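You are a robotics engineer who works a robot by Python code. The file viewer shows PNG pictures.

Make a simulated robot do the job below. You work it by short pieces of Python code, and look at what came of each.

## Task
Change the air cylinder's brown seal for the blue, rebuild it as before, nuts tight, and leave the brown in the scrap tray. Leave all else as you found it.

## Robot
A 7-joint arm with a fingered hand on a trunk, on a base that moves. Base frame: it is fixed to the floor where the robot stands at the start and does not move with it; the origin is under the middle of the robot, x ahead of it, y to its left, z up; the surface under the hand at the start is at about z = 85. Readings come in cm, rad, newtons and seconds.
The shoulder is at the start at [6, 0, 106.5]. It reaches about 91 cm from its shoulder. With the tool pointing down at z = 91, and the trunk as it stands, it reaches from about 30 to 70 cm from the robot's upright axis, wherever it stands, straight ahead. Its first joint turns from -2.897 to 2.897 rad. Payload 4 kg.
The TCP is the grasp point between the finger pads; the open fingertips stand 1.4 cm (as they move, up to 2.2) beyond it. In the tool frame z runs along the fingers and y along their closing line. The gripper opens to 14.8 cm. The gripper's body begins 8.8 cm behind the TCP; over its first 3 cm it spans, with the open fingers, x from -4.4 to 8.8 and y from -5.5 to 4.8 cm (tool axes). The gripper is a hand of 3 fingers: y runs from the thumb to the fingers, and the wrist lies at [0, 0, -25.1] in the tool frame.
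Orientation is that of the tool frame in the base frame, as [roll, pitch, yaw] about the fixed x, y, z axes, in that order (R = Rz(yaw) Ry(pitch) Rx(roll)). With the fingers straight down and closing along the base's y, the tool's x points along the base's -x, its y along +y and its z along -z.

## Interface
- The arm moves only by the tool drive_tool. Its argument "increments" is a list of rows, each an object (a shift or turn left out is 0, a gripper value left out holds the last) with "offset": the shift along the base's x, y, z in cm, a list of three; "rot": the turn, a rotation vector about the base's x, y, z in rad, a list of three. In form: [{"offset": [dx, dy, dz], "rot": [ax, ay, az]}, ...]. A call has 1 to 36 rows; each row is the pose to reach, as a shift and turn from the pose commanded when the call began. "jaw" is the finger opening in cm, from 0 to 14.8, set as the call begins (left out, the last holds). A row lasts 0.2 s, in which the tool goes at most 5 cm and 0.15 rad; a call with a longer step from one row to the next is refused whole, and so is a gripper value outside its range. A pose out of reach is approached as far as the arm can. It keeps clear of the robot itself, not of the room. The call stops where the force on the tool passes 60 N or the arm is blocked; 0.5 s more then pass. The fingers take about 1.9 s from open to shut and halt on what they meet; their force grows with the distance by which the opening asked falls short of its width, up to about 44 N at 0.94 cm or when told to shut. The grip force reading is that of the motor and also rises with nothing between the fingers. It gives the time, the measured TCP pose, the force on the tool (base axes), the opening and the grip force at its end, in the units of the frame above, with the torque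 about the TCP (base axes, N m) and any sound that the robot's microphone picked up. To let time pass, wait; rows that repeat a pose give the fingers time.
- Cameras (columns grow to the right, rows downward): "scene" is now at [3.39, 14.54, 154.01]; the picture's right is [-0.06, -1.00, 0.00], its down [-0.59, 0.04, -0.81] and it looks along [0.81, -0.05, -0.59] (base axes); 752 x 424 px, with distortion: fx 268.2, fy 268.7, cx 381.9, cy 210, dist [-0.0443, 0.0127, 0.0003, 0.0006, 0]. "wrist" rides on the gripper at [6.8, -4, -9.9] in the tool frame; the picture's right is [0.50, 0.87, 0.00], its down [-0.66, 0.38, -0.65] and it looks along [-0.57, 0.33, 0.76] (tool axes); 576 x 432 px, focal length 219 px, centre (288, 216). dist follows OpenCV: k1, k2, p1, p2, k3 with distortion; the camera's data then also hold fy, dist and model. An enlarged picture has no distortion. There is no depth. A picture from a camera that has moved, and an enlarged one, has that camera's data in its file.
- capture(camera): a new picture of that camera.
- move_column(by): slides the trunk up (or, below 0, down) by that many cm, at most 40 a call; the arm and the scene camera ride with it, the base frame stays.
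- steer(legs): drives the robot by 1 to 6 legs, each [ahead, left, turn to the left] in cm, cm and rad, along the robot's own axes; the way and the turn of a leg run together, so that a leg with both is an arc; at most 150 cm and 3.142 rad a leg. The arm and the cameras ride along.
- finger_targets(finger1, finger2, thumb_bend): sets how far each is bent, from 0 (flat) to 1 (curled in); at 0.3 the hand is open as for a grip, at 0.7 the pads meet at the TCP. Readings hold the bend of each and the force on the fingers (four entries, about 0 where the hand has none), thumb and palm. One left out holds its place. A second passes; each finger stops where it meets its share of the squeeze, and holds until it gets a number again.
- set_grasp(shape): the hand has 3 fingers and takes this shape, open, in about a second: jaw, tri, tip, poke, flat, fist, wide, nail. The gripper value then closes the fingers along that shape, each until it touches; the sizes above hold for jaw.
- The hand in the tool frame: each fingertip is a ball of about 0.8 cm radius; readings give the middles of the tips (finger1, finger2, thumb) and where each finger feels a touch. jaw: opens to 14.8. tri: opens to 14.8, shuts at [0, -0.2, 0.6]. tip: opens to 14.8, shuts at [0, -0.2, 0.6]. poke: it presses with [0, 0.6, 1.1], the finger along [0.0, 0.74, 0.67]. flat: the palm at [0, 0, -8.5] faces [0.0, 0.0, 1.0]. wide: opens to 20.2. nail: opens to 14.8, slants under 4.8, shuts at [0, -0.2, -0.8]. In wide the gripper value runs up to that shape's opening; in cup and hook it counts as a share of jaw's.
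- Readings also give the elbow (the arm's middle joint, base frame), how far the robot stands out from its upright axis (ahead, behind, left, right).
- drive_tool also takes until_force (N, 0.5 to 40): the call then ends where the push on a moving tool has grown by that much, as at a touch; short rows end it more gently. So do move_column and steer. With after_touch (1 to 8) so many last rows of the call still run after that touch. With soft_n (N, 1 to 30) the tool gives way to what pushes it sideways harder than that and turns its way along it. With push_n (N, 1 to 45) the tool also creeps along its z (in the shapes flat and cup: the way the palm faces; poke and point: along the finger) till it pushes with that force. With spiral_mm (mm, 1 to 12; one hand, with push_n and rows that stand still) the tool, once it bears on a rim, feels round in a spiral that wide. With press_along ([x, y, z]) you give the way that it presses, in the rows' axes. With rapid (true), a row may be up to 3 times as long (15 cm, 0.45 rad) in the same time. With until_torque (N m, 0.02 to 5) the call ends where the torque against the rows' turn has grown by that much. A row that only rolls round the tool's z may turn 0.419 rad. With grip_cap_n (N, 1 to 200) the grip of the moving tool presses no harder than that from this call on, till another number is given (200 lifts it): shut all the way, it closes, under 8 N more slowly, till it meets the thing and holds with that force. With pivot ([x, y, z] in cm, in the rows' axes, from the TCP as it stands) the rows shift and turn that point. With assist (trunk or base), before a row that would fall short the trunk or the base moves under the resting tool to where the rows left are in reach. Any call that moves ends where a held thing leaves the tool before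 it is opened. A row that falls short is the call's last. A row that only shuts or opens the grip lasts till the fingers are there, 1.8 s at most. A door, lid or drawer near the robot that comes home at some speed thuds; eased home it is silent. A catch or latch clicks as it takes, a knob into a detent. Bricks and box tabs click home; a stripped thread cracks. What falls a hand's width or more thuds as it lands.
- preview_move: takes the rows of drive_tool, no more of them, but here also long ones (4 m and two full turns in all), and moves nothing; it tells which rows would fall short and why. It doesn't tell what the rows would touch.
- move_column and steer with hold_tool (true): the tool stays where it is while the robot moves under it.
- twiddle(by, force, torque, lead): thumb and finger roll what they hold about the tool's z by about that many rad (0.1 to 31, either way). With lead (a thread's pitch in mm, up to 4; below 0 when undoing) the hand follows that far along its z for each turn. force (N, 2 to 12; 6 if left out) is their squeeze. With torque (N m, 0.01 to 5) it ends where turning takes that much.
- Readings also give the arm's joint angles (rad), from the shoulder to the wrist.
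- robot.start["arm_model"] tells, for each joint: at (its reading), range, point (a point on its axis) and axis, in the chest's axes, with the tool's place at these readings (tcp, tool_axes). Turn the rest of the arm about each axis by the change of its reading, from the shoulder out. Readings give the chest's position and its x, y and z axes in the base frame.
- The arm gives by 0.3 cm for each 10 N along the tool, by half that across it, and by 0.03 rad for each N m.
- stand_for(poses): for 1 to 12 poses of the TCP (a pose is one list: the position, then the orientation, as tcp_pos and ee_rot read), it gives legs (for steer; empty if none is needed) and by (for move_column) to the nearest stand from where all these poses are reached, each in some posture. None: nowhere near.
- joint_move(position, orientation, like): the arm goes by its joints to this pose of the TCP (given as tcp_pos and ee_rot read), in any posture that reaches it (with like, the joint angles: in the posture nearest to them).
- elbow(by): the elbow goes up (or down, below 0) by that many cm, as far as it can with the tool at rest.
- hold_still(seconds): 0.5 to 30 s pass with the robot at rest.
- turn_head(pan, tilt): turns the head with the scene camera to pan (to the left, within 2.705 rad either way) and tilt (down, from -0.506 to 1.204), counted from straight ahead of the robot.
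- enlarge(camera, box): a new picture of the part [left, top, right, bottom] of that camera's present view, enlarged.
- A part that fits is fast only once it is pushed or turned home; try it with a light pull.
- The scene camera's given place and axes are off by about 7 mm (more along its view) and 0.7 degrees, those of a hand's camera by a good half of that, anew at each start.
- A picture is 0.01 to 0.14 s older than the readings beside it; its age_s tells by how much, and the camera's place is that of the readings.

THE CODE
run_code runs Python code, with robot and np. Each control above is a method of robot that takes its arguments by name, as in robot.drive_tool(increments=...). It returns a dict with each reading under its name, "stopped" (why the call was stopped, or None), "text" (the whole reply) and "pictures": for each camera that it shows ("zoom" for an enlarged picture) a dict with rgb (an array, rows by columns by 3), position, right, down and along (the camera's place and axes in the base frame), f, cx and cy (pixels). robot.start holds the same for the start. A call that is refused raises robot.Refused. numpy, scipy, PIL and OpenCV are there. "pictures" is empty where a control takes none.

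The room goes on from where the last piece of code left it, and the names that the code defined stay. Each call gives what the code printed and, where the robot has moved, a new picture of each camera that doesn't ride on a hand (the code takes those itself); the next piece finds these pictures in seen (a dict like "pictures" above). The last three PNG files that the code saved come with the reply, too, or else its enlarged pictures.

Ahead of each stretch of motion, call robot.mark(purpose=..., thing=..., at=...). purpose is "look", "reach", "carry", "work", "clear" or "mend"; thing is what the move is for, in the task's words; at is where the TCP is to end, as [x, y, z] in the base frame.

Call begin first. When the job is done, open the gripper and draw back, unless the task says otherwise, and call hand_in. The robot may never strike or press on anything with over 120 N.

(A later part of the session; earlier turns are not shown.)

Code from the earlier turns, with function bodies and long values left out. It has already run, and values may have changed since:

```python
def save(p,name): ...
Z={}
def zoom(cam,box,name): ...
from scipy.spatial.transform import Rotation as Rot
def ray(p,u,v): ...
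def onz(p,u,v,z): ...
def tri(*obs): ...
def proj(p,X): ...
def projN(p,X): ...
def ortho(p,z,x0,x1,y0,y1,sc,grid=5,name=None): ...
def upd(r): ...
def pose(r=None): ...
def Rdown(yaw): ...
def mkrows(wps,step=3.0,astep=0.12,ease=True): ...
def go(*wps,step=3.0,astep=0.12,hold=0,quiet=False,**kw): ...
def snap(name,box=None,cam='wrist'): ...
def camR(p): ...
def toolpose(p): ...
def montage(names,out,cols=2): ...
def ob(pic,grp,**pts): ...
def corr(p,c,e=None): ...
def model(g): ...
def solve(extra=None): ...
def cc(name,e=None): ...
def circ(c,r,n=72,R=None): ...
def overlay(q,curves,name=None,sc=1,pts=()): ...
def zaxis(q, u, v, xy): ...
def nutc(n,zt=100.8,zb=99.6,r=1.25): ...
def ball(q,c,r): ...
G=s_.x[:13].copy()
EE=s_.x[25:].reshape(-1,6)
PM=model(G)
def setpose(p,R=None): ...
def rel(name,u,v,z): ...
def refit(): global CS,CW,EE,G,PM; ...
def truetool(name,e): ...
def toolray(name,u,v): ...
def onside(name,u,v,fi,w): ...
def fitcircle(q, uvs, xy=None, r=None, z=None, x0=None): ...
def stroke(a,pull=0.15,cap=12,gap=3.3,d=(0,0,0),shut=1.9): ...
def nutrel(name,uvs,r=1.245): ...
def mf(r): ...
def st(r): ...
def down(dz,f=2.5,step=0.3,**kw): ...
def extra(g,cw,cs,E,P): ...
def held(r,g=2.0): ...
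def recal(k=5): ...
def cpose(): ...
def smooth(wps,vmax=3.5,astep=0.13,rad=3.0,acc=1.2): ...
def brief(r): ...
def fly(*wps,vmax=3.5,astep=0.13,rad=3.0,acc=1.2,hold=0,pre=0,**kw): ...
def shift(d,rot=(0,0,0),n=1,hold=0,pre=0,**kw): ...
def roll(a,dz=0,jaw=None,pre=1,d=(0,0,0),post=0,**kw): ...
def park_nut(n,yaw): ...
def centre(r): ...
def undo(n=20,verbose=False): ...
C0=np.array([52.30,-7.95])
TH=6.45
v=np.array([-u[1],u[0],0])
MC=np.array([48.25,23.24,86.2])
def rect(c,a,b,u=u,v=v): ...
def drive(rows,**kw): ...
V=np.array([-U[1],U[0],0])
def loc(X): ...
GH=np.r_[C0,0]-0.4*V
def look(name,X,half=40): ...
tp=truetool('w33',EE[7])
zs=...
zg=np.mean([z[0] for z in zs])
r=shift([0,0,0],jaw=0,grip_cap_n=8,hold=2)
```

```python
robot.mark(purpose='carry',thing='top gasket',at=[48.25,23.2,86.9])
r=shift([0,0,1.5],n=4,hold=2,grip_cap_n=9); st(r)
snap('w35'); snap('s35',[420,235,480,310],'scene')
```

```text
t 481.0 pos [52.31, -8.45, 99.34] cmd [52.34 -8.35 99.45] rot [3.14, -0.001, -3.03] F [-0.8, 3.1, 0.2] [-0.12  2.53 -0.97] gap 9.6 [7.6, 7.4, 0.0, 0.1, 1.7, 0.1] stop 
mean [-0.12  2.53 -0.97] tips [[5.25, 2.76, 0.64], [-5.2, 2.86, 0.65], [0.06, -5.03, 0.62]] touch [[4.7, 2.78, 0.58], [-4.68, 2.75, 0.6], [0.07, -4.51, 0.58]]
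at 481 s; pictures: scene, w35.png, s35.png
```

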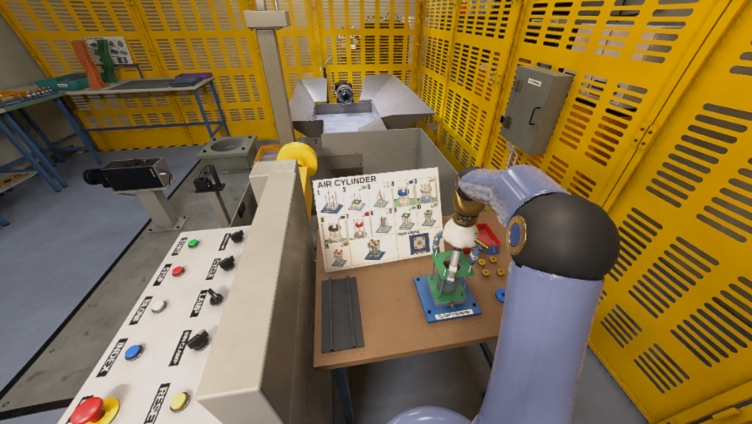

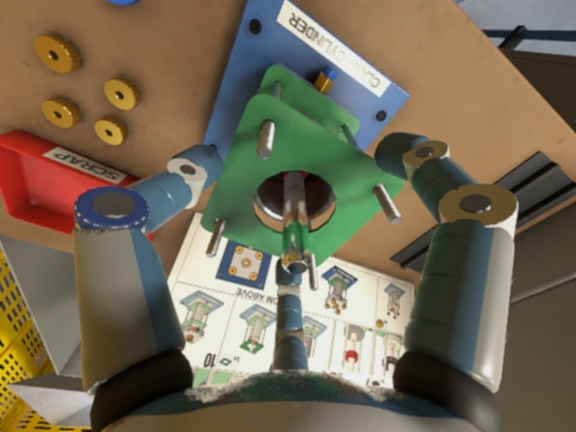

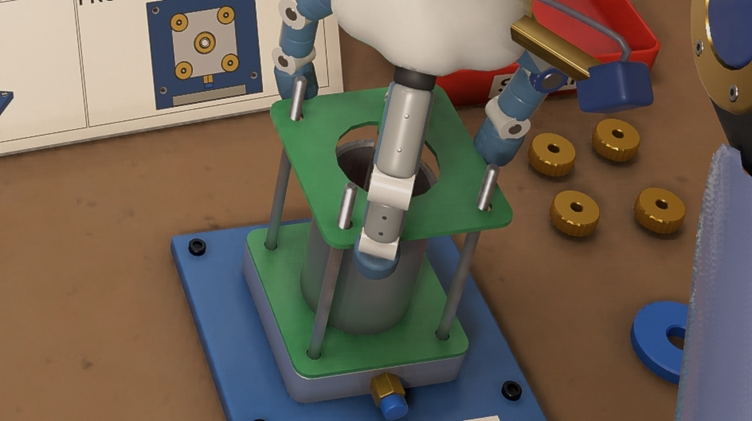

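```python
rows=[{'offset':[0,0.15,z]} for z in (0.4,1.0,1.7,2.4,3.0)]; rows+=[rows[-1]]*2
r=drive(rows); brief(r); st(r); snap('w36')
if sorted(r['finger forces'])[-3]>1:
    r=shift([0,0,3.5],n=3); st(r); snap('w37'); snap('s37',[415,215,490,310],'scene')
```

```text
t 482.6 pos [52.23, -8.24, 102.38] cmd [ 52.34  -8.2  102.45] rot [3.14, -0.001, -3.03] F [0.0, 0.0, -0.9] [-0.06 -0.49 -0.2 ] gap 9.61 [8.2, 8.2, 0.0, 0.1, 2.5, 0.0] stop 
mean [-0.06 -0.49 -0.2 ] tips [[5.25, 2.76, 0.64], [-5.2, 2.86, 0.65], [0.04, -5.2, 0.61]] touch [[4.64, 2.77, 0.57], [-4.66, 2.85, 0.61], [0.01, -4.47, 0.58]]
t 483.7 pos [52.35, -8.27, 106.03] cmd [ 52.34  -8.2  105.95] rot [3.14, -0.001, -3.03] F [0.2, 0.0, -0.6] None gap 9.61 [8.2, 8.2, 0.0, 0.0, 2.5, 0.0] stop 
mean None tips [[5.25, 2.76, 0.64], [-5.2, 2.86, 0.65], [0.04, -5.2, 0.61]] touch [[4.74, 2.74, 0.62], [-4.65, 2.75, 0.56], [0.08, -4.45, 0.58]]
at 484 s; pictures: scene, w36.png, w37.png, s37.png
```

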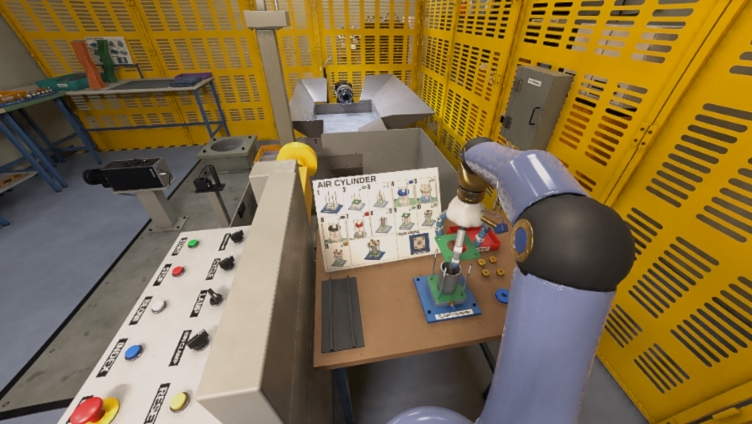

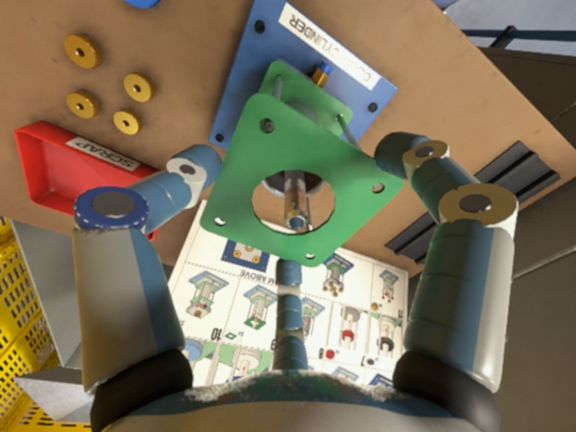

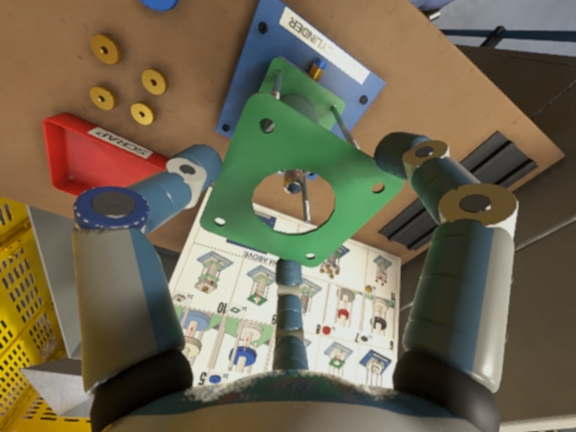

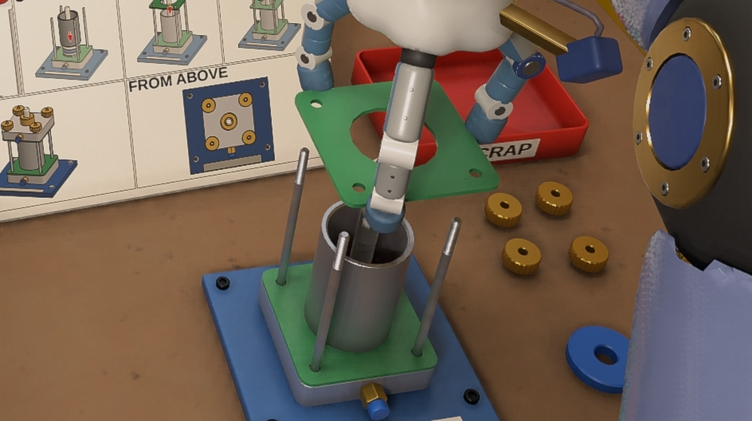

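```python
GP=MC-0.25*v; GP[2]=0
r=fly([52,-4,107.5],(GP+[0,0,100],Rdown(TH+30)),(GP+[0,0,88.0],Rdown(TH+30)),rad=7,acc=0.8,hold=1); st(r)
snap('w38')
r=down(1.6,f=1.8,step=0.2); st(r)
snap('w39'); snap('s39',[310,270,400,350],'scene')
```

```text
t 487.6 pos [48.39, 23.1, 87.81] cmd [48.28 22.99 88.  ] rot [3.136, 0.002, -2.502] F [-0.8, 1.4, 0.2] None gap 9.6 [8.7, 8.8, 0.0, 0.0, 1.9, 0.0] stop 
mean None tips [[5.2, 2.78, 0.59], [-5.2, 2.86, 0.65], [0.02, -5.13, 0.53]] touch [[4.61, 2.74, 0.61], [-4.73, 2.85, 0.55], [-0.03, -4.51, 0.6]]
t 489.4 pos [48.22, 22.87, 87.16] cmd [48.28 22.99 87.16] rot [3.136, 0.002, -2.502] F [-0.2, 0.9, -0.4] None gap 9.61 [8.8, 8.9, 0.0, 0.1, 1.6, 0.0] stop stopped in row 6: the force on the tool changed by as much as was aske
mean None tips [[5.2, 2.78, 0.59], [-5.2, 2.86, 0.65], [-0.07, -5.15, 0.61]] touch [[4.68, 2.79, 0.52], [-4.65, 2.87, 0.61], [0.03, -4.4, 0.63]]
at 489 s; pictures: scene, w38.png, w39.png, s39.png
```

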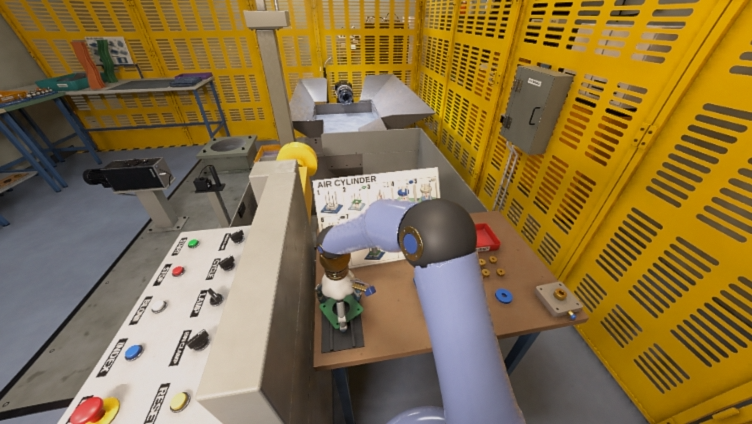

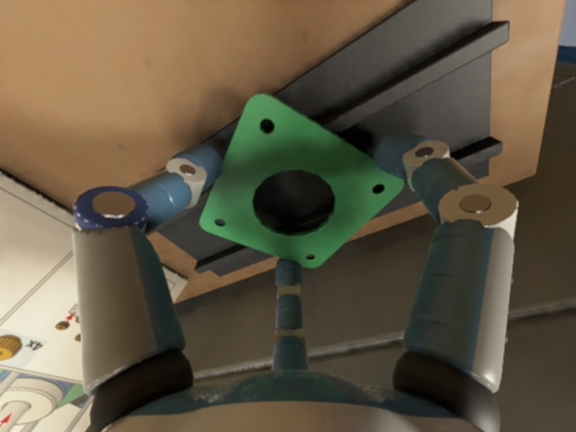

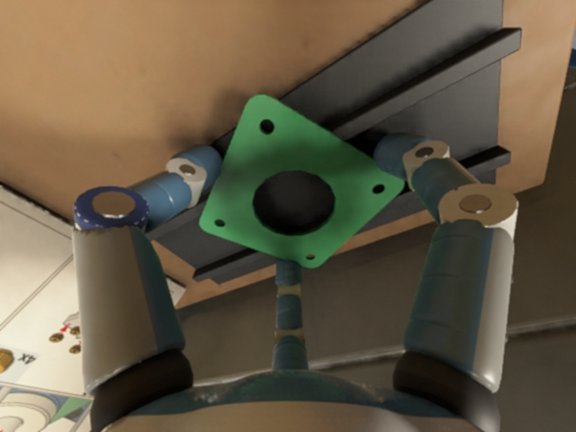

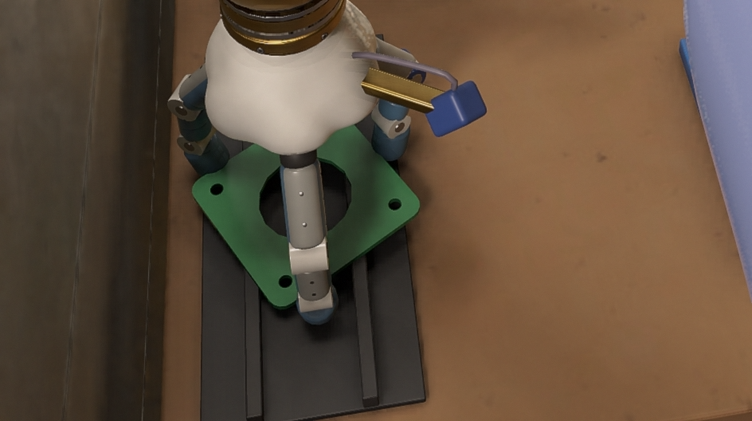

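```python
robot.mark(purpose='clear',thing='top gasket',at=[48.28,23,92])
r=shift([0,0,-0.15],jaw=11.8,hold=2); snap('w40'); GPICK=cpose()
TB=np.r_[C0,0]-0.4*V
robot.mark(purpose='reach',thing='tube',at=[TB[0],TB[1],96.8])
r=fly(GP+[0,0,95],([50,12,106],Rdown(TH+15)),rad=4)
```

```text
t 490.4 pos [48.1, 22.83, 87.0] cmd [48.28 22.99 87.01] rot [3.136, 0.002, -2.502] F [-0.4, 0.0, -0.3] [0.46 0.   0.81] gap 11.17 [0.0, 0.1, 0.0, 0.1, 0.0, 0.1] stop 
t 492.9 pos [49.87, 11.98, 105.83] cmd [ 50.  12. 106.] rot [3.139, 0.007, -2.761] F [-0.4, -0.5, 0.1] None gap 11.83 [0.1, 0.1, 0.1, 0.0, 0.0, 0.0] stop
at 493 s; pictures: scene, w40.png
```

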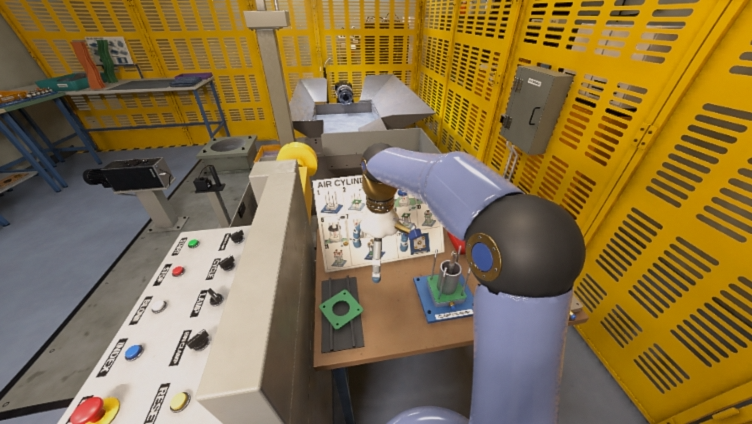

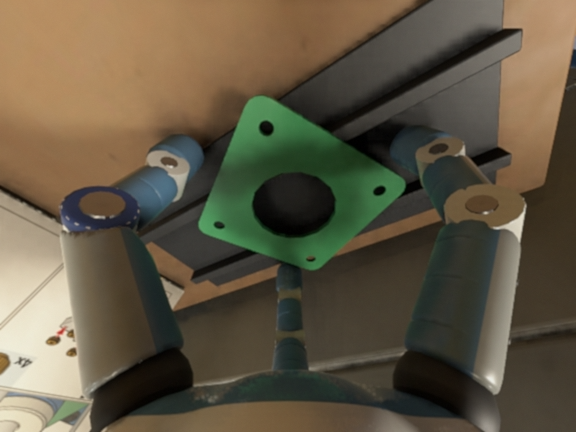

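```python
r=fly((TB+[0,0,106],Rdown(TH)),TB+[0,0,102.8],rad=3,jaw=6.8,hold=1); st(r)
snap('w41'); snap('w41_t',[210,80,370,240]); snap('s41',[420,235,480,310],'scene')
```

```text
t 495.2 pos [52.22, -8.39, 102.77] cmd [ 52.34  -8.35 102.8 ] rot [-3.139, 0.001, -3.024] F [0.1, -0.9, 0.2] None gap 6.83 [0.0, 0.0, 0.1, 0.0, 0.0, 0.0] stop 
mean None tips [[3.61, 2.1, 0.57], [-3.66, 2.0, 0.55], [-0.02, -4.2, 0.56]] touch None
at 495 s; pictures: scene, w41.png, w41_t.png, s41.png
```

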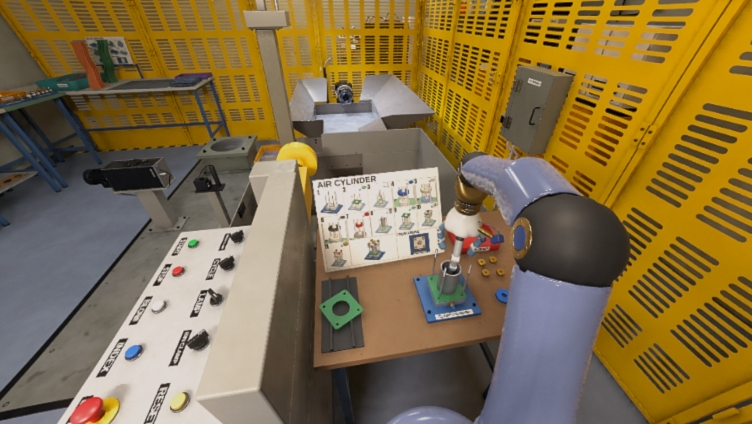

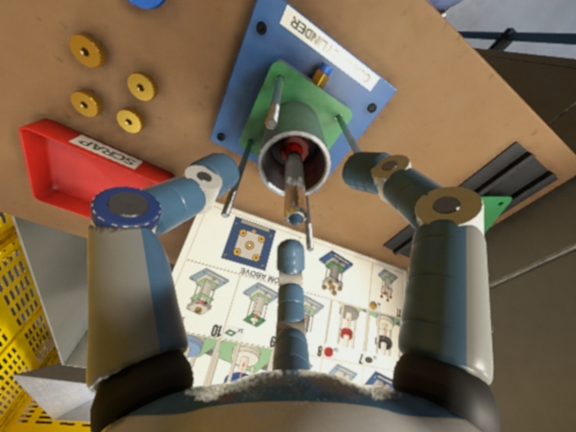

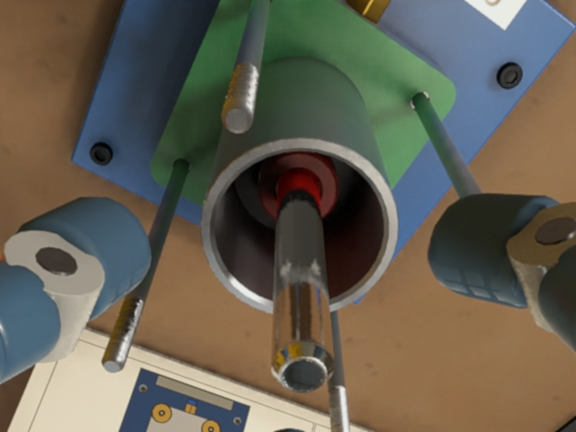

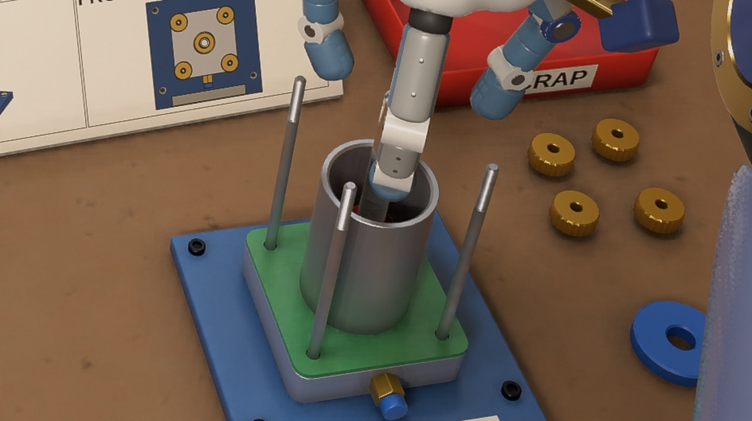

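```python
q=cc('w41_t')
print(fitcircle(q,[(298,139),(202,225),(398,225),(370,165),(228,165),(230,288),(365,295)],z=97.2,x0=[52,-8,2.8]))
print(fitcircle(q,[(298,151),(212,222),(388,222),(360,173),(238,171),(240,284),(357,287)],z=97.2,x0=[52,-8,2.5]))
print(onz(q,303,374,103.2),onz(q,237,120,101.45),PM['tNR'],onz(q,113,365,101.45),PM['tFR'],toolpose(Z['w41_t'])[0])
```

```text
((array([52.164, -8.033]), np.float64(2.836371170175302), 97.2), array([-0.019,  0.008, -0.014, -0.027,  0.056, -0.053,  0.049]))
((array([52.145, -8.068]), np.float64(2.5096983155555357), 97.2), array([-0.042,  0.034,  0.046, -0.045,  0.048, -0.053,  0.012]))
[ 52.187  -8.027 103.2  ] [ 49.15  -11.841 101.45 ] [ 49.178 -11.908 101.453] [ 56.005 -11.084 101.45 ] [ 56.133 -11.126 101.453] [ 52.294  -8.336 102.751]
at 495 s; pictures: none, as the robot has not moved
```

```python
r=shift([-0.05,0,-6.1],n=8,jaw=7.2,until_force=4)
if not r['stopped']:
    r=shift([0,0,0],jaw=0,grip_cap_n=12,hold=2); st(r); print(centre(r)); TUBE0=(pose(),centre(r)); snap('w42')
    robot.mark(purpose='carry',thing='tube',at=[57,-35.5,93.2])
    r=shift([0,0,1.5],n=4,hold=3); st(r); snap('w43'); snap('s43',[420,235,480,310],'scene')
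```

```text
t 498.0 pos [52.16, -8.26, 96.53] cmd [52.29 -8.35 96.7 ] rot [-3.138, 0.001, -3.024] F [-0.2, -0.1, -0.1] None gap 7.19 [0.0, 0.0, 0.0, 0.0, 0.0, 0.1] stop 
t 499.9 pos [52.16, -8.26, 96.53] cmd [52.29 -8.35 96.7 ] rot [-3.138, 0.003, -3.024] F [-0.2, 0.0, 0.0] [0.09 0.12 0.03] gap 5.21 [10.1, 10.7, 0.0, 0.1, 10.3, 0.0] stop 
mean [0.09 0.12 0.03] tips [[2.89, 1.71, 0.46], [-3.16, 1.83, 0.64], [-0.04, -3.08, 0.59]] touch [[2.55, 1.41, 0.54], [-2.76, 1.47, 0.62], [-0.03, -2.61, 0.66]]
[0.084 0.296 0.   ]
t 501.4 pos [52.31, -8.28, 98.2] cmd [52.29 -8.35 98.2 ] rot [-3.139, 0.001, -3.024] F [-0.1, 0.3, -1.1] [-0.61  0.04 -1.62] gap 5.21 [10.1, 11.5, 0.0, 0.0, 10.2, 0.1] stop 
mean [-0.61  0.04 -1.62] tips [[2.94, 1.67, 0.51], [-3.16, 1.83, 0.64], [-0.04, -3.08, 0.59]] touch [[2.51, 1.36, 0.45], [-2.79, 1.51, 0.55], [-0.09, -2.62, 0.66]]
at 501 s; pictures: scene, w42.png, w43.png, s43.png
```

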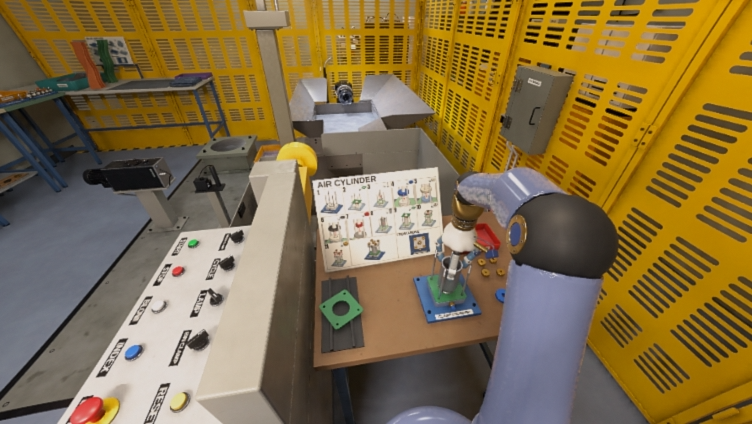

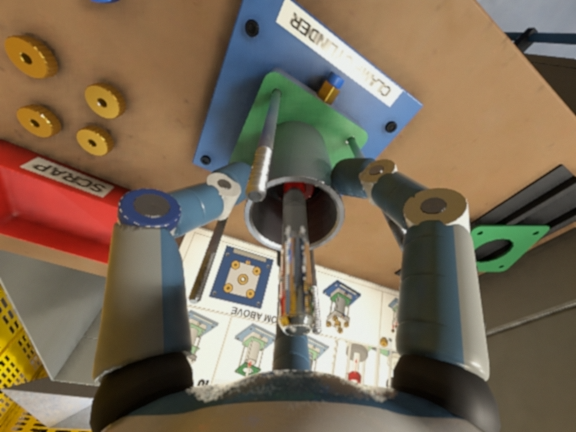

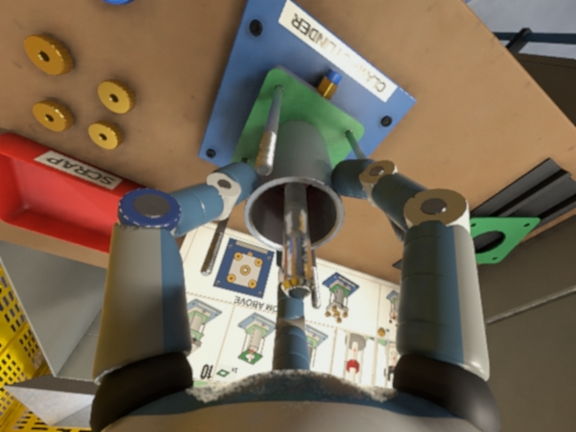

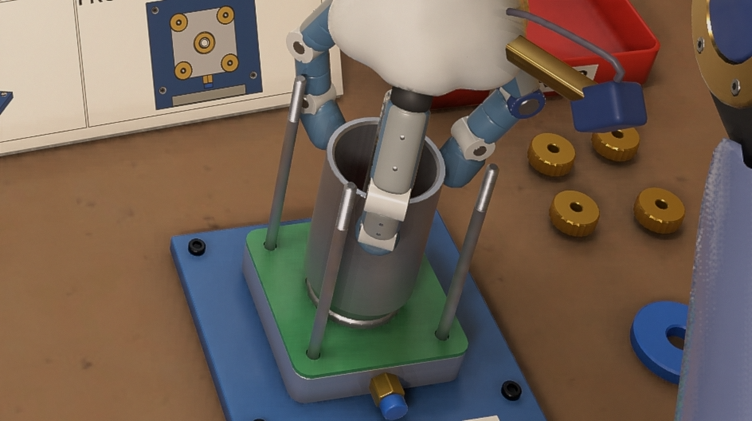

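```python
r=shift([0,0,4.5],n=6,until_force=5); st(r); snap('w44'); snap('s44',[425,255,475,310],'scene')
```

```text
t 503.6 pos [52.25, -8.41, 102.54] cmd [ 52.29  -8.35 102.7 ] rot [-3.138, 0.003, -3.024] F [-0.7, 0.6, -1.2] None gap 5.21 [9.5, 11.7, 0.0, 0.1, 10.7, 0.0] stop 
mean None tips [[2.94, 1.67, 0.51], [-3.16, 1.83, 0.64], [-0.04, -3.08, 0.59]] touch [[2.56, 1.37, 0.55], [-2.8, 1.51, 0.59], [-0.09, -2.61, 0.6]]
at 504 s; pictures: scene, w44.png, s44.png
```

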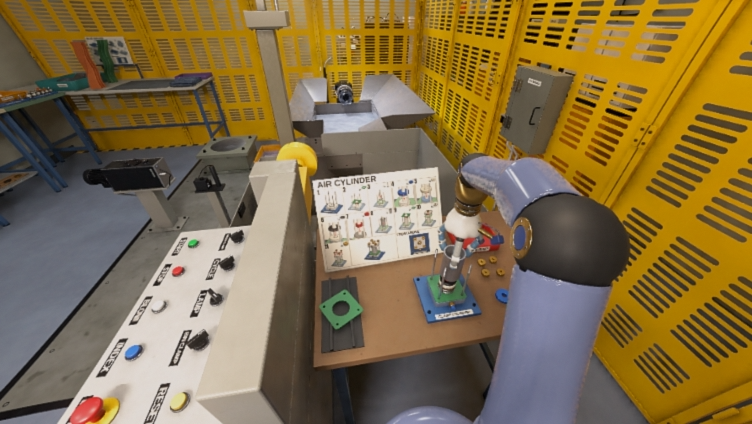

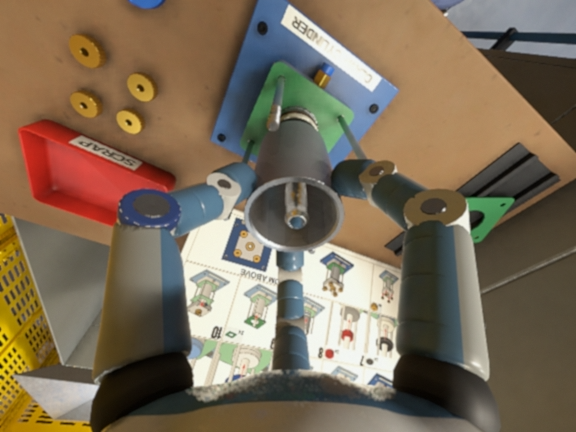

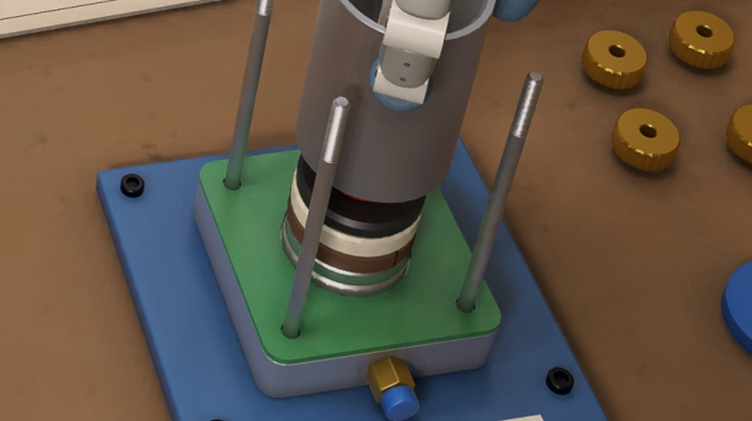

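```python
TP=[56.3,-35.0]; p,_=cpose()
rows=smooth([[p[0],p[1],115.0],[54,-22,112],[TP[0],TP[1],101],[TP[0],TP[1],94.2]],rad=3.5,acc=0.8)
pv=robot.preview_move(increments=rows); print(pv['text'])
```

```text
every row is in reach
fingertips at the last pose, as now bent (base frame): [[53.2, -33.6, 93.6], [59.2, -32.8, 93.6], [56.6, -38.1, 93.5]]
at 504 s; pictures: scene
```

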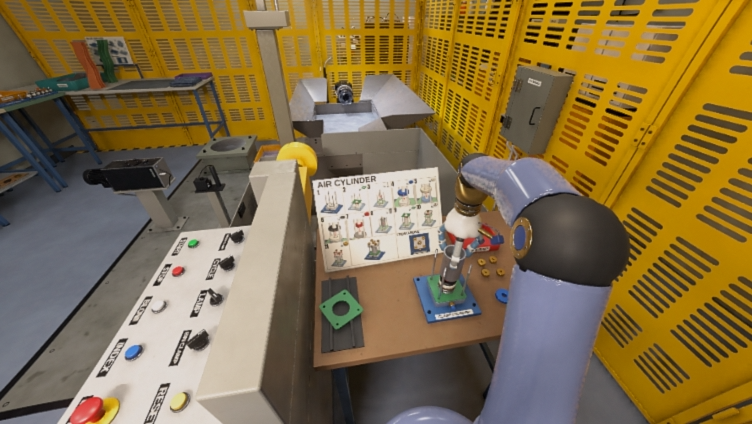

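```python
r=drive(rows); brief(r); snap('w45')
r=down(2.2,f=2.5,step=0.25); st(r); TPICK=(cpose(),pose(),centre(r))
robot.mark(purpose='clear',thing='tube',at=[TP[0],TP[1],100])
r=shift([0,0,-0.08],jaw=7.2,hold=2); snap('w46')
snap('s46',[428,250,478,305],'scene')
```

```text
t 507.5 pos [56.32, -34.77, 94.19] cmd [ 56.3 -35.   94.2] rot [-3.138, 0.003, -3.024] F [0.9, 0.3, -0.5] None gap 5.18 [9.2, 11.4, 0.1, 0.0, 11.1, 0.1] stop 
t 509.4 pos [56.37, -35.13, 92.98] cmd [ 56.3  -35.    92.98] rot [-3.138, 0.003, -3.024] F [-0.1, 0.2, -0.5] None gap 5.14 [8.9, 11.6, 0.1, 0.1, 11.0, 0.0] stop stopped in row 7: the force on the tool changed by as much as was aske
mean None tips [[2.87, 1.66, 0.56], [-3.16, 1.83, 0.64], [-0.04, -3.08, 0.59]] touch [[2.49, 1.42, 0.55], [-2.78, 1.49, 0.58], [-0.16, -2.6, 0.67]]
t 510.9 pos [56.25, -35.08, 92.82] cmd [ 56.3 -35.   92.9] rot [-3.138, 0.003, -3.024] F [0.0, -0.7, -0.6] [-0.01 -0.19  0.12] gap 7.19 [0.1, 0.1, 0.0, 0.1, 0.0, 0.0] stop
at 511 s; pictures: scene, w45.png, w46.png, s46.png
```

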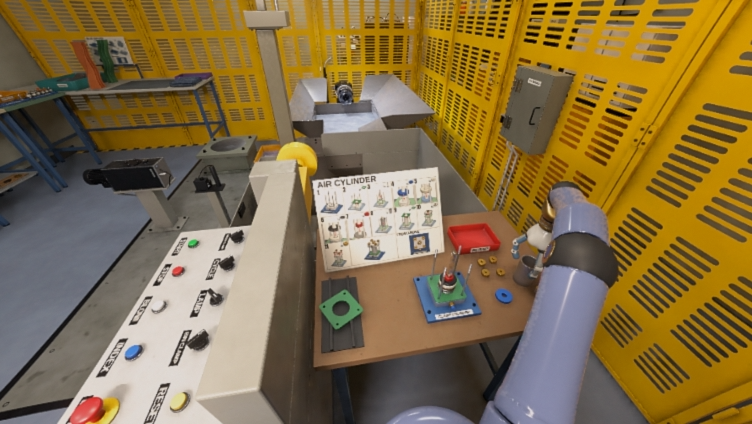

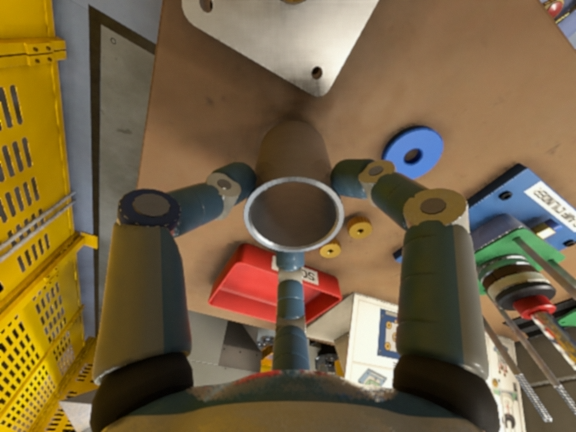

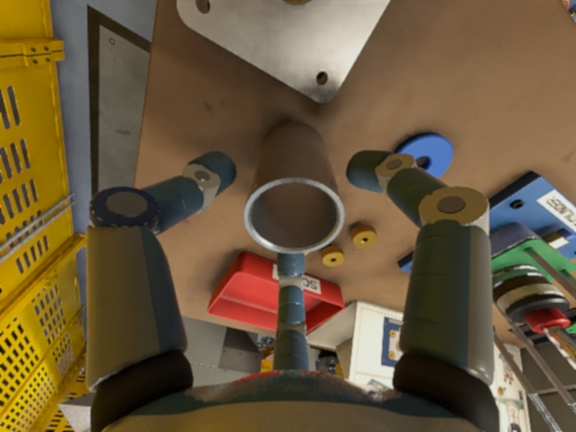

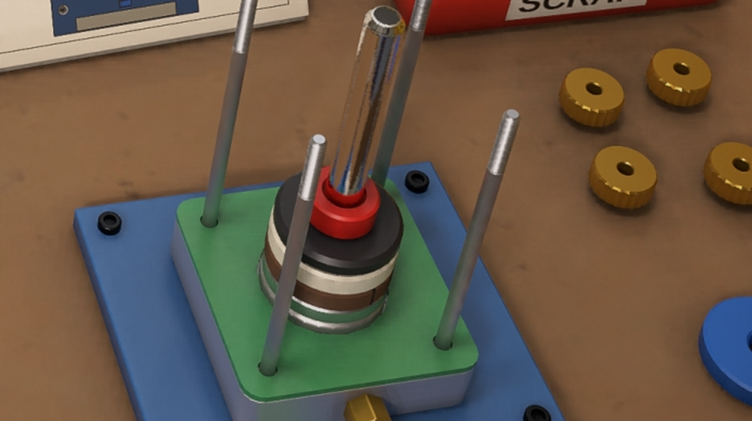

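```python
snap('s46b',[432,270,464,298],'scene'); snap('w46b',[470,245,576,345])
q=cc('s46b')
pc=G[:2]
```

```text
at 511 s; pictures: s46b.png, w46b.png
```

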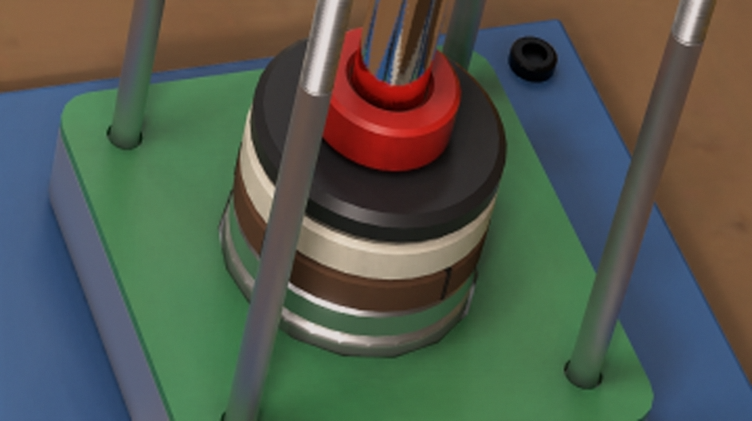

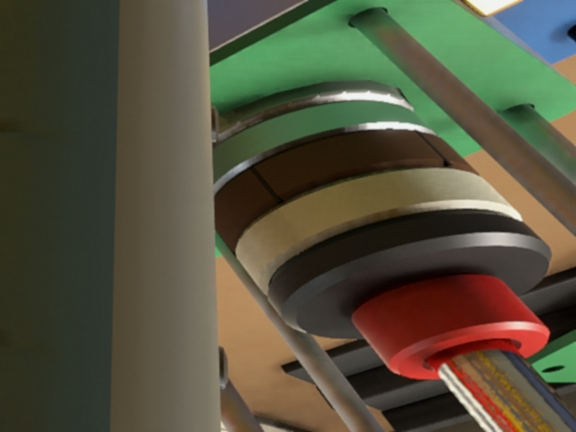

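```python
qw=cc('w46b'); qs=cc('s46b')
def zcyl(q,u,v,c,r):
    o,d=ray(q,u,v); oc=o[:2]-np.asarray(c[:2]); a=d[:2]@d[:2]; b=oc@d[:2]; t=(-b-np.sqrt(max(b*b-a*(oc@oc-r*r),0)))/a; return round(float(o[2]+t*d[2]),2)
print('scene',[zcyl(qs,380,v_,pc,2.43) for v_ in (356,346,337,318,309,279,250,241,226)], 'red',[zcyl(qs,392,v_,pc,1.25) for v_ in (170,137)])
print('wrist',[zcyl(qw,u_,v_,pc,2.43) for u_,v_ in [(345,82),(345,100),(355,123),(357,130),(372,168),(385,202),(388,211),(398,235)]],'red',[zcyl(qw,u_,v_,pc,1.25) for u_,v_ in [(435,278),(458,325)]])
print(zaxis(qw,368,17,PM['tNR']))
cur=[circ([pc[0],pc[1],z],2.43) for z in (88.7,89.3,90.1,90.9,91.7,92.2)]+[circ([pc[0],pc[1],z],1.25) for z in (92.2,93.3)]
montage([overlay(qs,cur),overlay(qw,cur)],'a.png')
```

```text
scene [88.66, 88.98, 89.27, 89.86, 90.14, 91.05, 91.91, 92.18, 92.61] red [92.83, 93.79]
wrist [88.66, 89.13, 89.72, 89.89, 90.79, 91.53, 91.72, 92.22] red [92.76, 93.69]
(np.float64(88.60445709464962), np.float64(0.12938066118537678))
at 511 s; pictures: a.png
```

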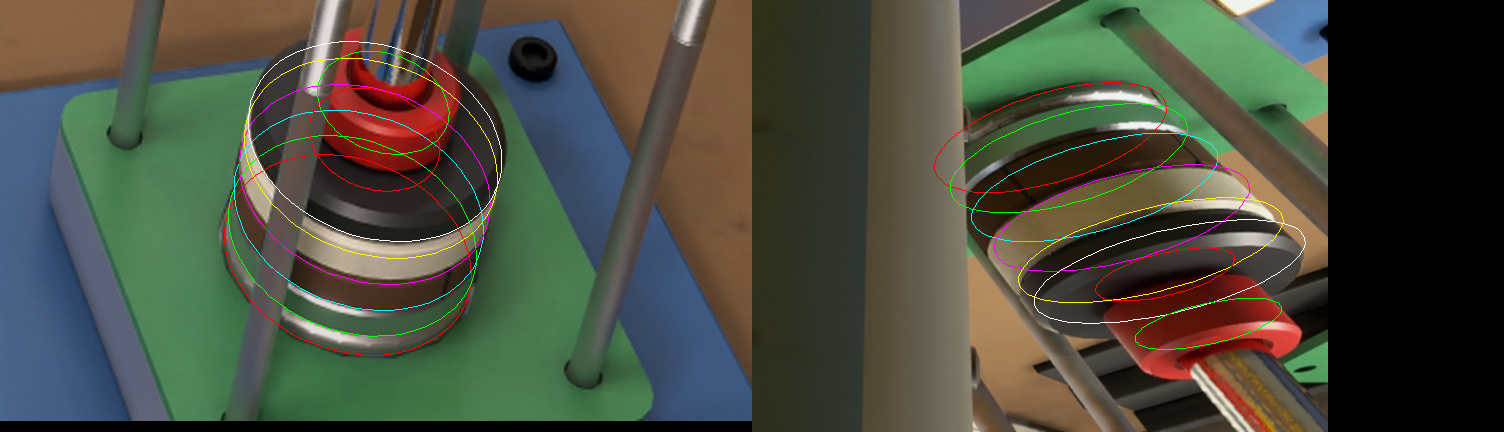

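```python
def Rtilt(th,yaw=TH-90):
    return Rdown(yaw)*Rot.from_euler('x',np.radians(-th))
Rt=Rtilt(28); print(Rt.as_matrix())
q=cc('w33',EE[7]); print([np.round(onz(q,*uv,85.0),1) for uv in [(467,18),(520,74),(574,133)]])
q=cc('w39'); print([np.round(onz(q,*uv,85.0),1) for uv in [(545,182),(560,80),(300,277)]])
for P in ([41,12,87],[41,12,101],[44,12,87],[55,10,87]):
    rows=smooth([[56,-35,108],([P[0],P[1],108],Rt),P],vmax=10,astep=0.4,acc=5)
    print(P,robot.preview_move(increments=rows)['text'])
```

```text
[[-0.112  0.877  0.466]
 [ 0.994  0.099  0.053]
 [ 0.     0.469 -0.883]]
[array([36.6, -1.7, 85. ]), array([35.6,  6.3, 85. ]), array([34.4, 17.4, 85. ])]
[array([33.2, 28.6, 85. ]), array([34.2, 22.1, 85. ]), array([51.3, 32.2, 85. ])]
[41, 12, 87] every row is in reach
fingertips at the last pose, as now bent (base frame): [[42.7, 16.0, 87.5], [43.6, 8.4, 87.5], [37.4, 11.6, 84.4]]
[41, 12, 101] every row is in reach
fingertips at the last pose, as now bent (base frame): [[42.7, 16.0, 101.5], [43.6, 8.4, 101.5], [37.4, 11.6, 98.4]]
[44, 12, 87] every row is in reach
fingertips at the last pose, as now bent (base frame): [[45.7, 16.0, 87.5], [46.6, 8.4, 87.5], [40.4, 11.6, 84.4]]
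[55, 10, 87] every row is in reach
fingertips at the last pose, as now bent (base frame): [[56.7, 14.0, 87.5], [57.6, 6.4, 87.5], [51.4, 9.6, 84.4]]
at 511 s; pictures: scene
```

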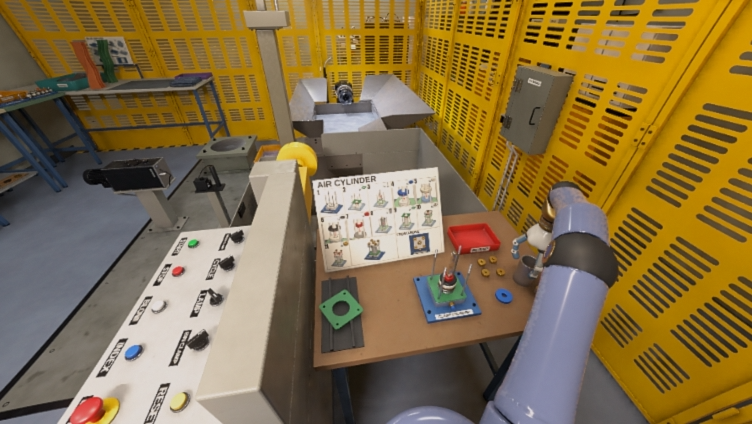

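```python
robot.mark(purpose='reach',thing='piston rod',at=[52.25,-8,102.6])
r=fly([TP[0],TP[1],102],[54,-20,108],[C0[0],C0[1],108],rad=4)
robot.mark(purpose='look',thing='thumb clearance for the seal',at=[52.3,-7.95,108])
r=upd(robot.finger_targets(thumb_bend=1.0)); print(r['text'])
snap('w47'); snap('s47',[430,205,490,265],'scene')
```

```text
t 514.0 pos [52.46, -7.98, 107.92] cmd [ 52.3   -7.95 108.  ] rot [-3.139, 0.001, -3.025] F [-0.3, -0.3, -0.3] None gap 7.19 [0.1, 0.1, 0.1, 0.0, 0.0, 0.1] stop 
time: 515.3
tcp_pos: [52.45, -7.94, 107.89]
ee_rot: [-3.139, 0.001, -3.024]
ft_force: [0.4, 0.6, 1.0]
mean force: [-0.16, -0.25, -0.1]
torque: [0.03, 0.01, 0.0]
finger_gap: 3.25
finger_force: 0.2
shape: fingers
bend: [0.51, 0.5, 0.65]
finger forces: [0.0, 0.0, 0.0, 0.0, 0.0, 0.0]
fingertips: [[3.76, 2.17, 0.6], [-3.92, 2.2, 0.65], [-0.01, -0.39, -0.64]]
joint angles: [0.347, 0.347, 0.236, 1.466, -0.086, 1.337, -1.792]
elbow: [20.25, -4.28, 136.68]
trunk travel left (down, up): [-50.0, 9.0]
robot x, y, heading: [-0.09, 0.24, -0.003]
stands out: [59.1, 28.5, 32.8, 26.1]
chest position: [0.06, 0.06, 106.55]
chest axes: [[1.0, 0.0, -0.0001], [0.0, 1.0, 0.0], [0.0001, 0.0, 1.0]]
head pan, tilt: [-0.059, 0.632]
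at 515 s; pictures: scene, w47.png, s47.png
```

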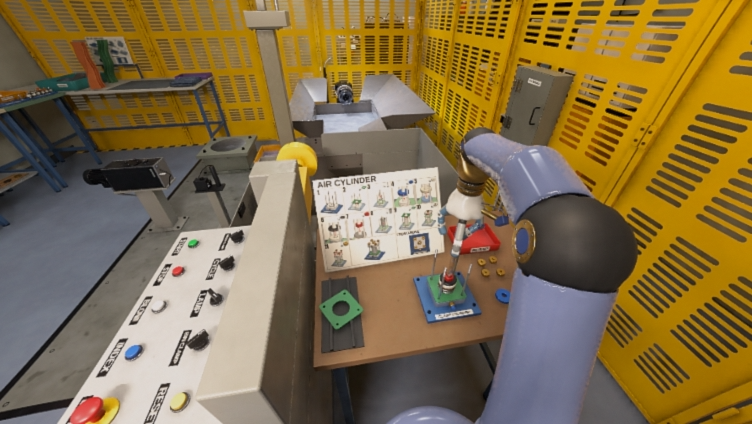

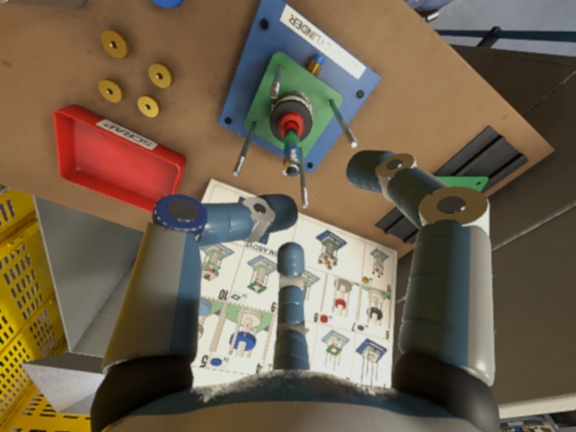

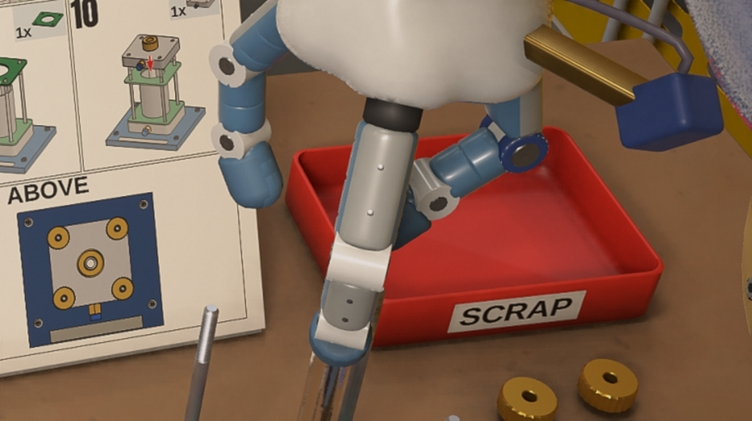

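```python
r=upd(robot.hold_still(seconds=0.5)); print(r['bend'],r['fingertips'],r['finger forces'])
snap('w48'); snap('w48t',[140,150,340,300]); snap('s48',[430,205,490,265],'scene')
```

```text
[0.51, 0.5, 0.83] [[3.76, 2.17, 0.6], [-3.92, 2.2, 0.65], [0.01, 0.89, -1.31]] [0.1, 0.0, 0.1, 0.0, 0.0, 0.0]
at 516 s; pictures: scene, w48.png, w48t.png, s48.png
```

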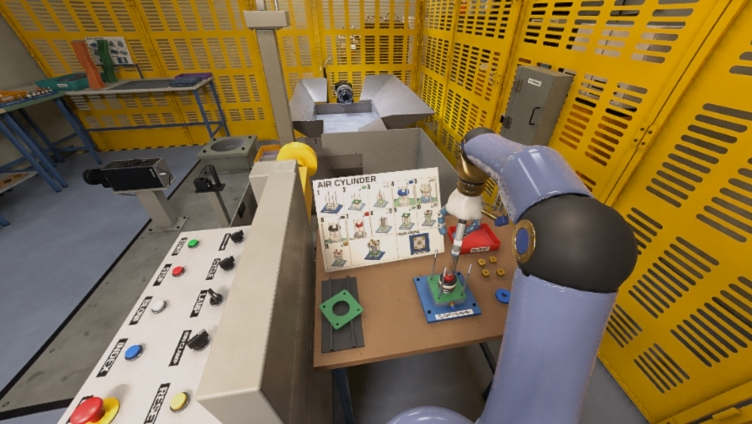

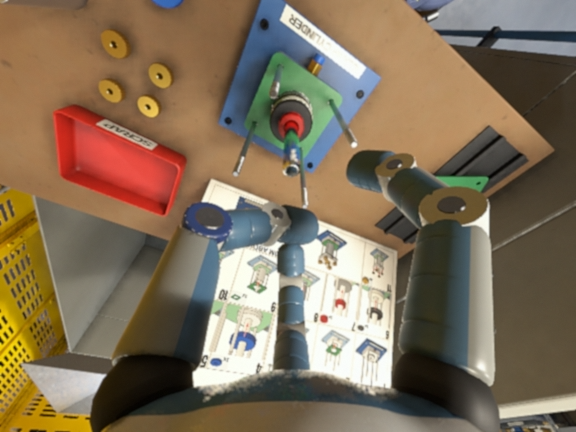

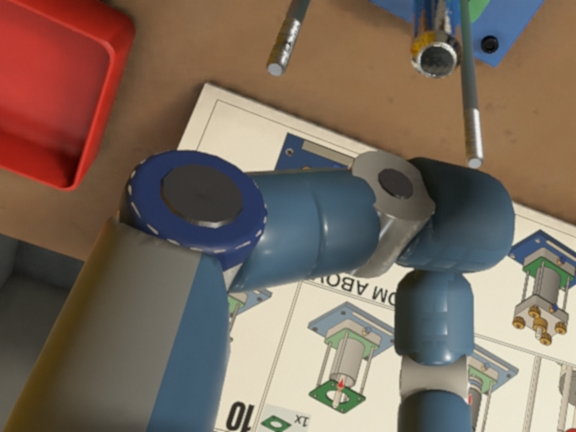

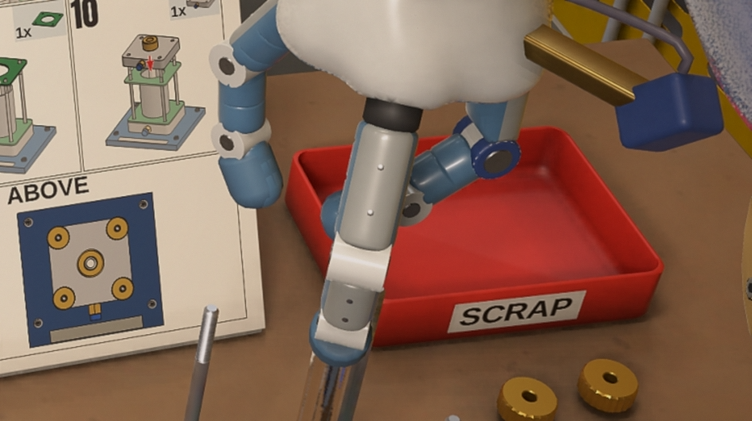

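```python
print(rel('w48t',437,60,103.2))
robot.mark(purpose='reach',thing='piston rod',at=[52.25,-8,102.5])
r=fly(([52.25,-8.0,105.2],Rdown(TH)),jaw=3.0,pre=1,hold=2); print(r['shape'],r['fingertips'],r['bend'])
snap('w49'); snap('w49n',[240,140,340,215])
```

```text
(array([ 52.349,  -7.956, 103.2  ]), array([-0.114,  0.037, -4.787]))
t 517.5 pos [52.3, -7.99, 105.09] cmd [ 52.25  -8.   105.2 ] rot [-3.139, 0.001, -3.024] F [0.1, -0.4, 0.5] [-0.04  0.56 -0.37] gap 3.8 [0.0, 0.0, 0.1, 0.0, 0.1, 0.0] stop 
tip [[2.07, 1.12, 0.54], [-2.01, 1.11, 0.65], [-0.04, -3.23, 0.63]] [0.62, 0.62, 0.58]
at 518 s; pictures: scene, w49.png, w49n.png
```

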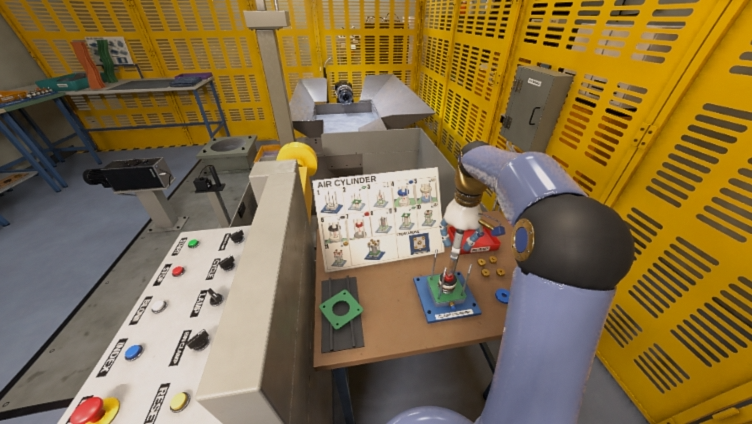

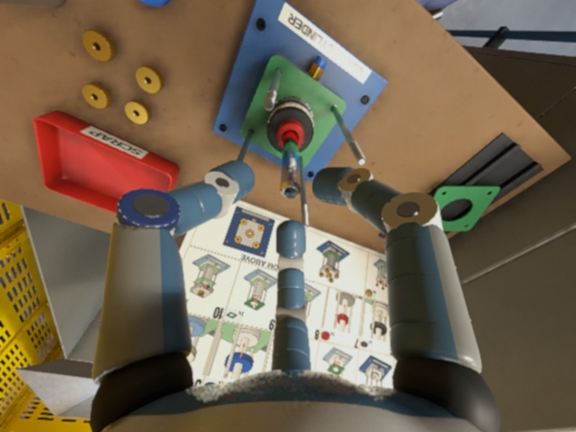

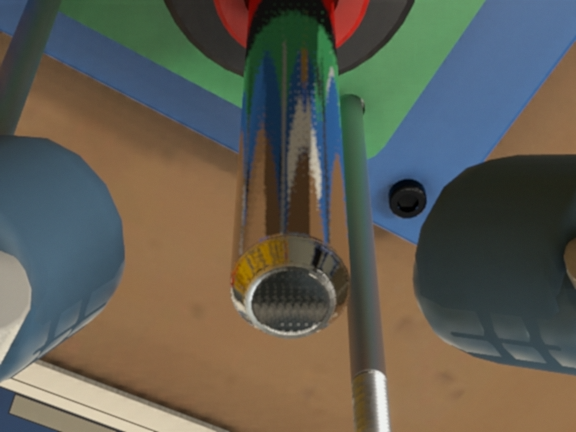

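```python
print(rel('w49n',291,301,103.2))
r=fly([52.25,-8.0,102.5],vmax=1.2,jaw=2.6)
r=shift([0,0,0],jaw=0,grip_cap_n=16,hold=2); st(r); print(centre(r)); PIST0=(pose(),cpose()); snap('w50'); snap('w50n',[240,160,340,260])
robot.mark(purpose='carry',thing='piston',at=[40.9,12.5,98.4])
r=shift([0,0,1.5],n=4,hold=3); st(r); snap('w51n',[240,160,340,260]); snap('s51',[428,250,478,305],'scene')
```

```text
(array([ 52.22 ,  -8.035, 103.2  ]), array([-0.094, -0.051, -1.913]))
t 518.7 pos [52.35, -7.94, 102.44] cmd [ 52.25  -8.   102.5 ] rot [-3.139, 0.0, -3.024] F [0.4, -0.1, -1.3] None gap 2.63 [0.0, 0.1, 0.0, 0.1, 0.0, 0.0] stop 
t 520.6 pos [52.35, -7.96, 102.42] cmd [ 52.25  -8.   102.5 ] rot [-3.139, 0.001, -3.024] F [0.4, -0.7, 0.7] [ 0.04 -0.13  0.07] gap 1.07 [10.9, 10.9, 0.1, 0.1, 11.9, 0.0] stop 
mean [ 0.04 -0.13  0.07] tips [[1.0, 0.59, 0.57], [-1.05, 0.61, 0.44], [0.0, -1.24, 0.46]] touch [[0.53, 0.24, 0.53], [-0.6, 0.38, 0.48], [-0.01, -0.81, 0.5]]
[ 0.099 -0.096  0.   ]
t 522.1 pos [52.28, -8.03, 104.07] cmd [ 52.25  -8.   104.  ] rot [-3.139, 0.001, -3.024] F [0.3, 0.1, -3.5] [-0.11  0.06 -4.09] gap 1.15 [13.0, 12.9, 0.0, 0.0, 13.9, 0.0] stop 
mean [-0.11  0.06 -4.09] tips [[1.03, 0.5, 0.53], [-1.05, 0.61, 0.44], [0.0, -1.24, 0.46]] touch [[0.5, 0.33, 0.52], [-0.58, 0.3, 0.54], [-0.04, -0.78, 0.53]]
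at 522 s; pictures: scene, w50n.png, w51n.png, s51.png
```

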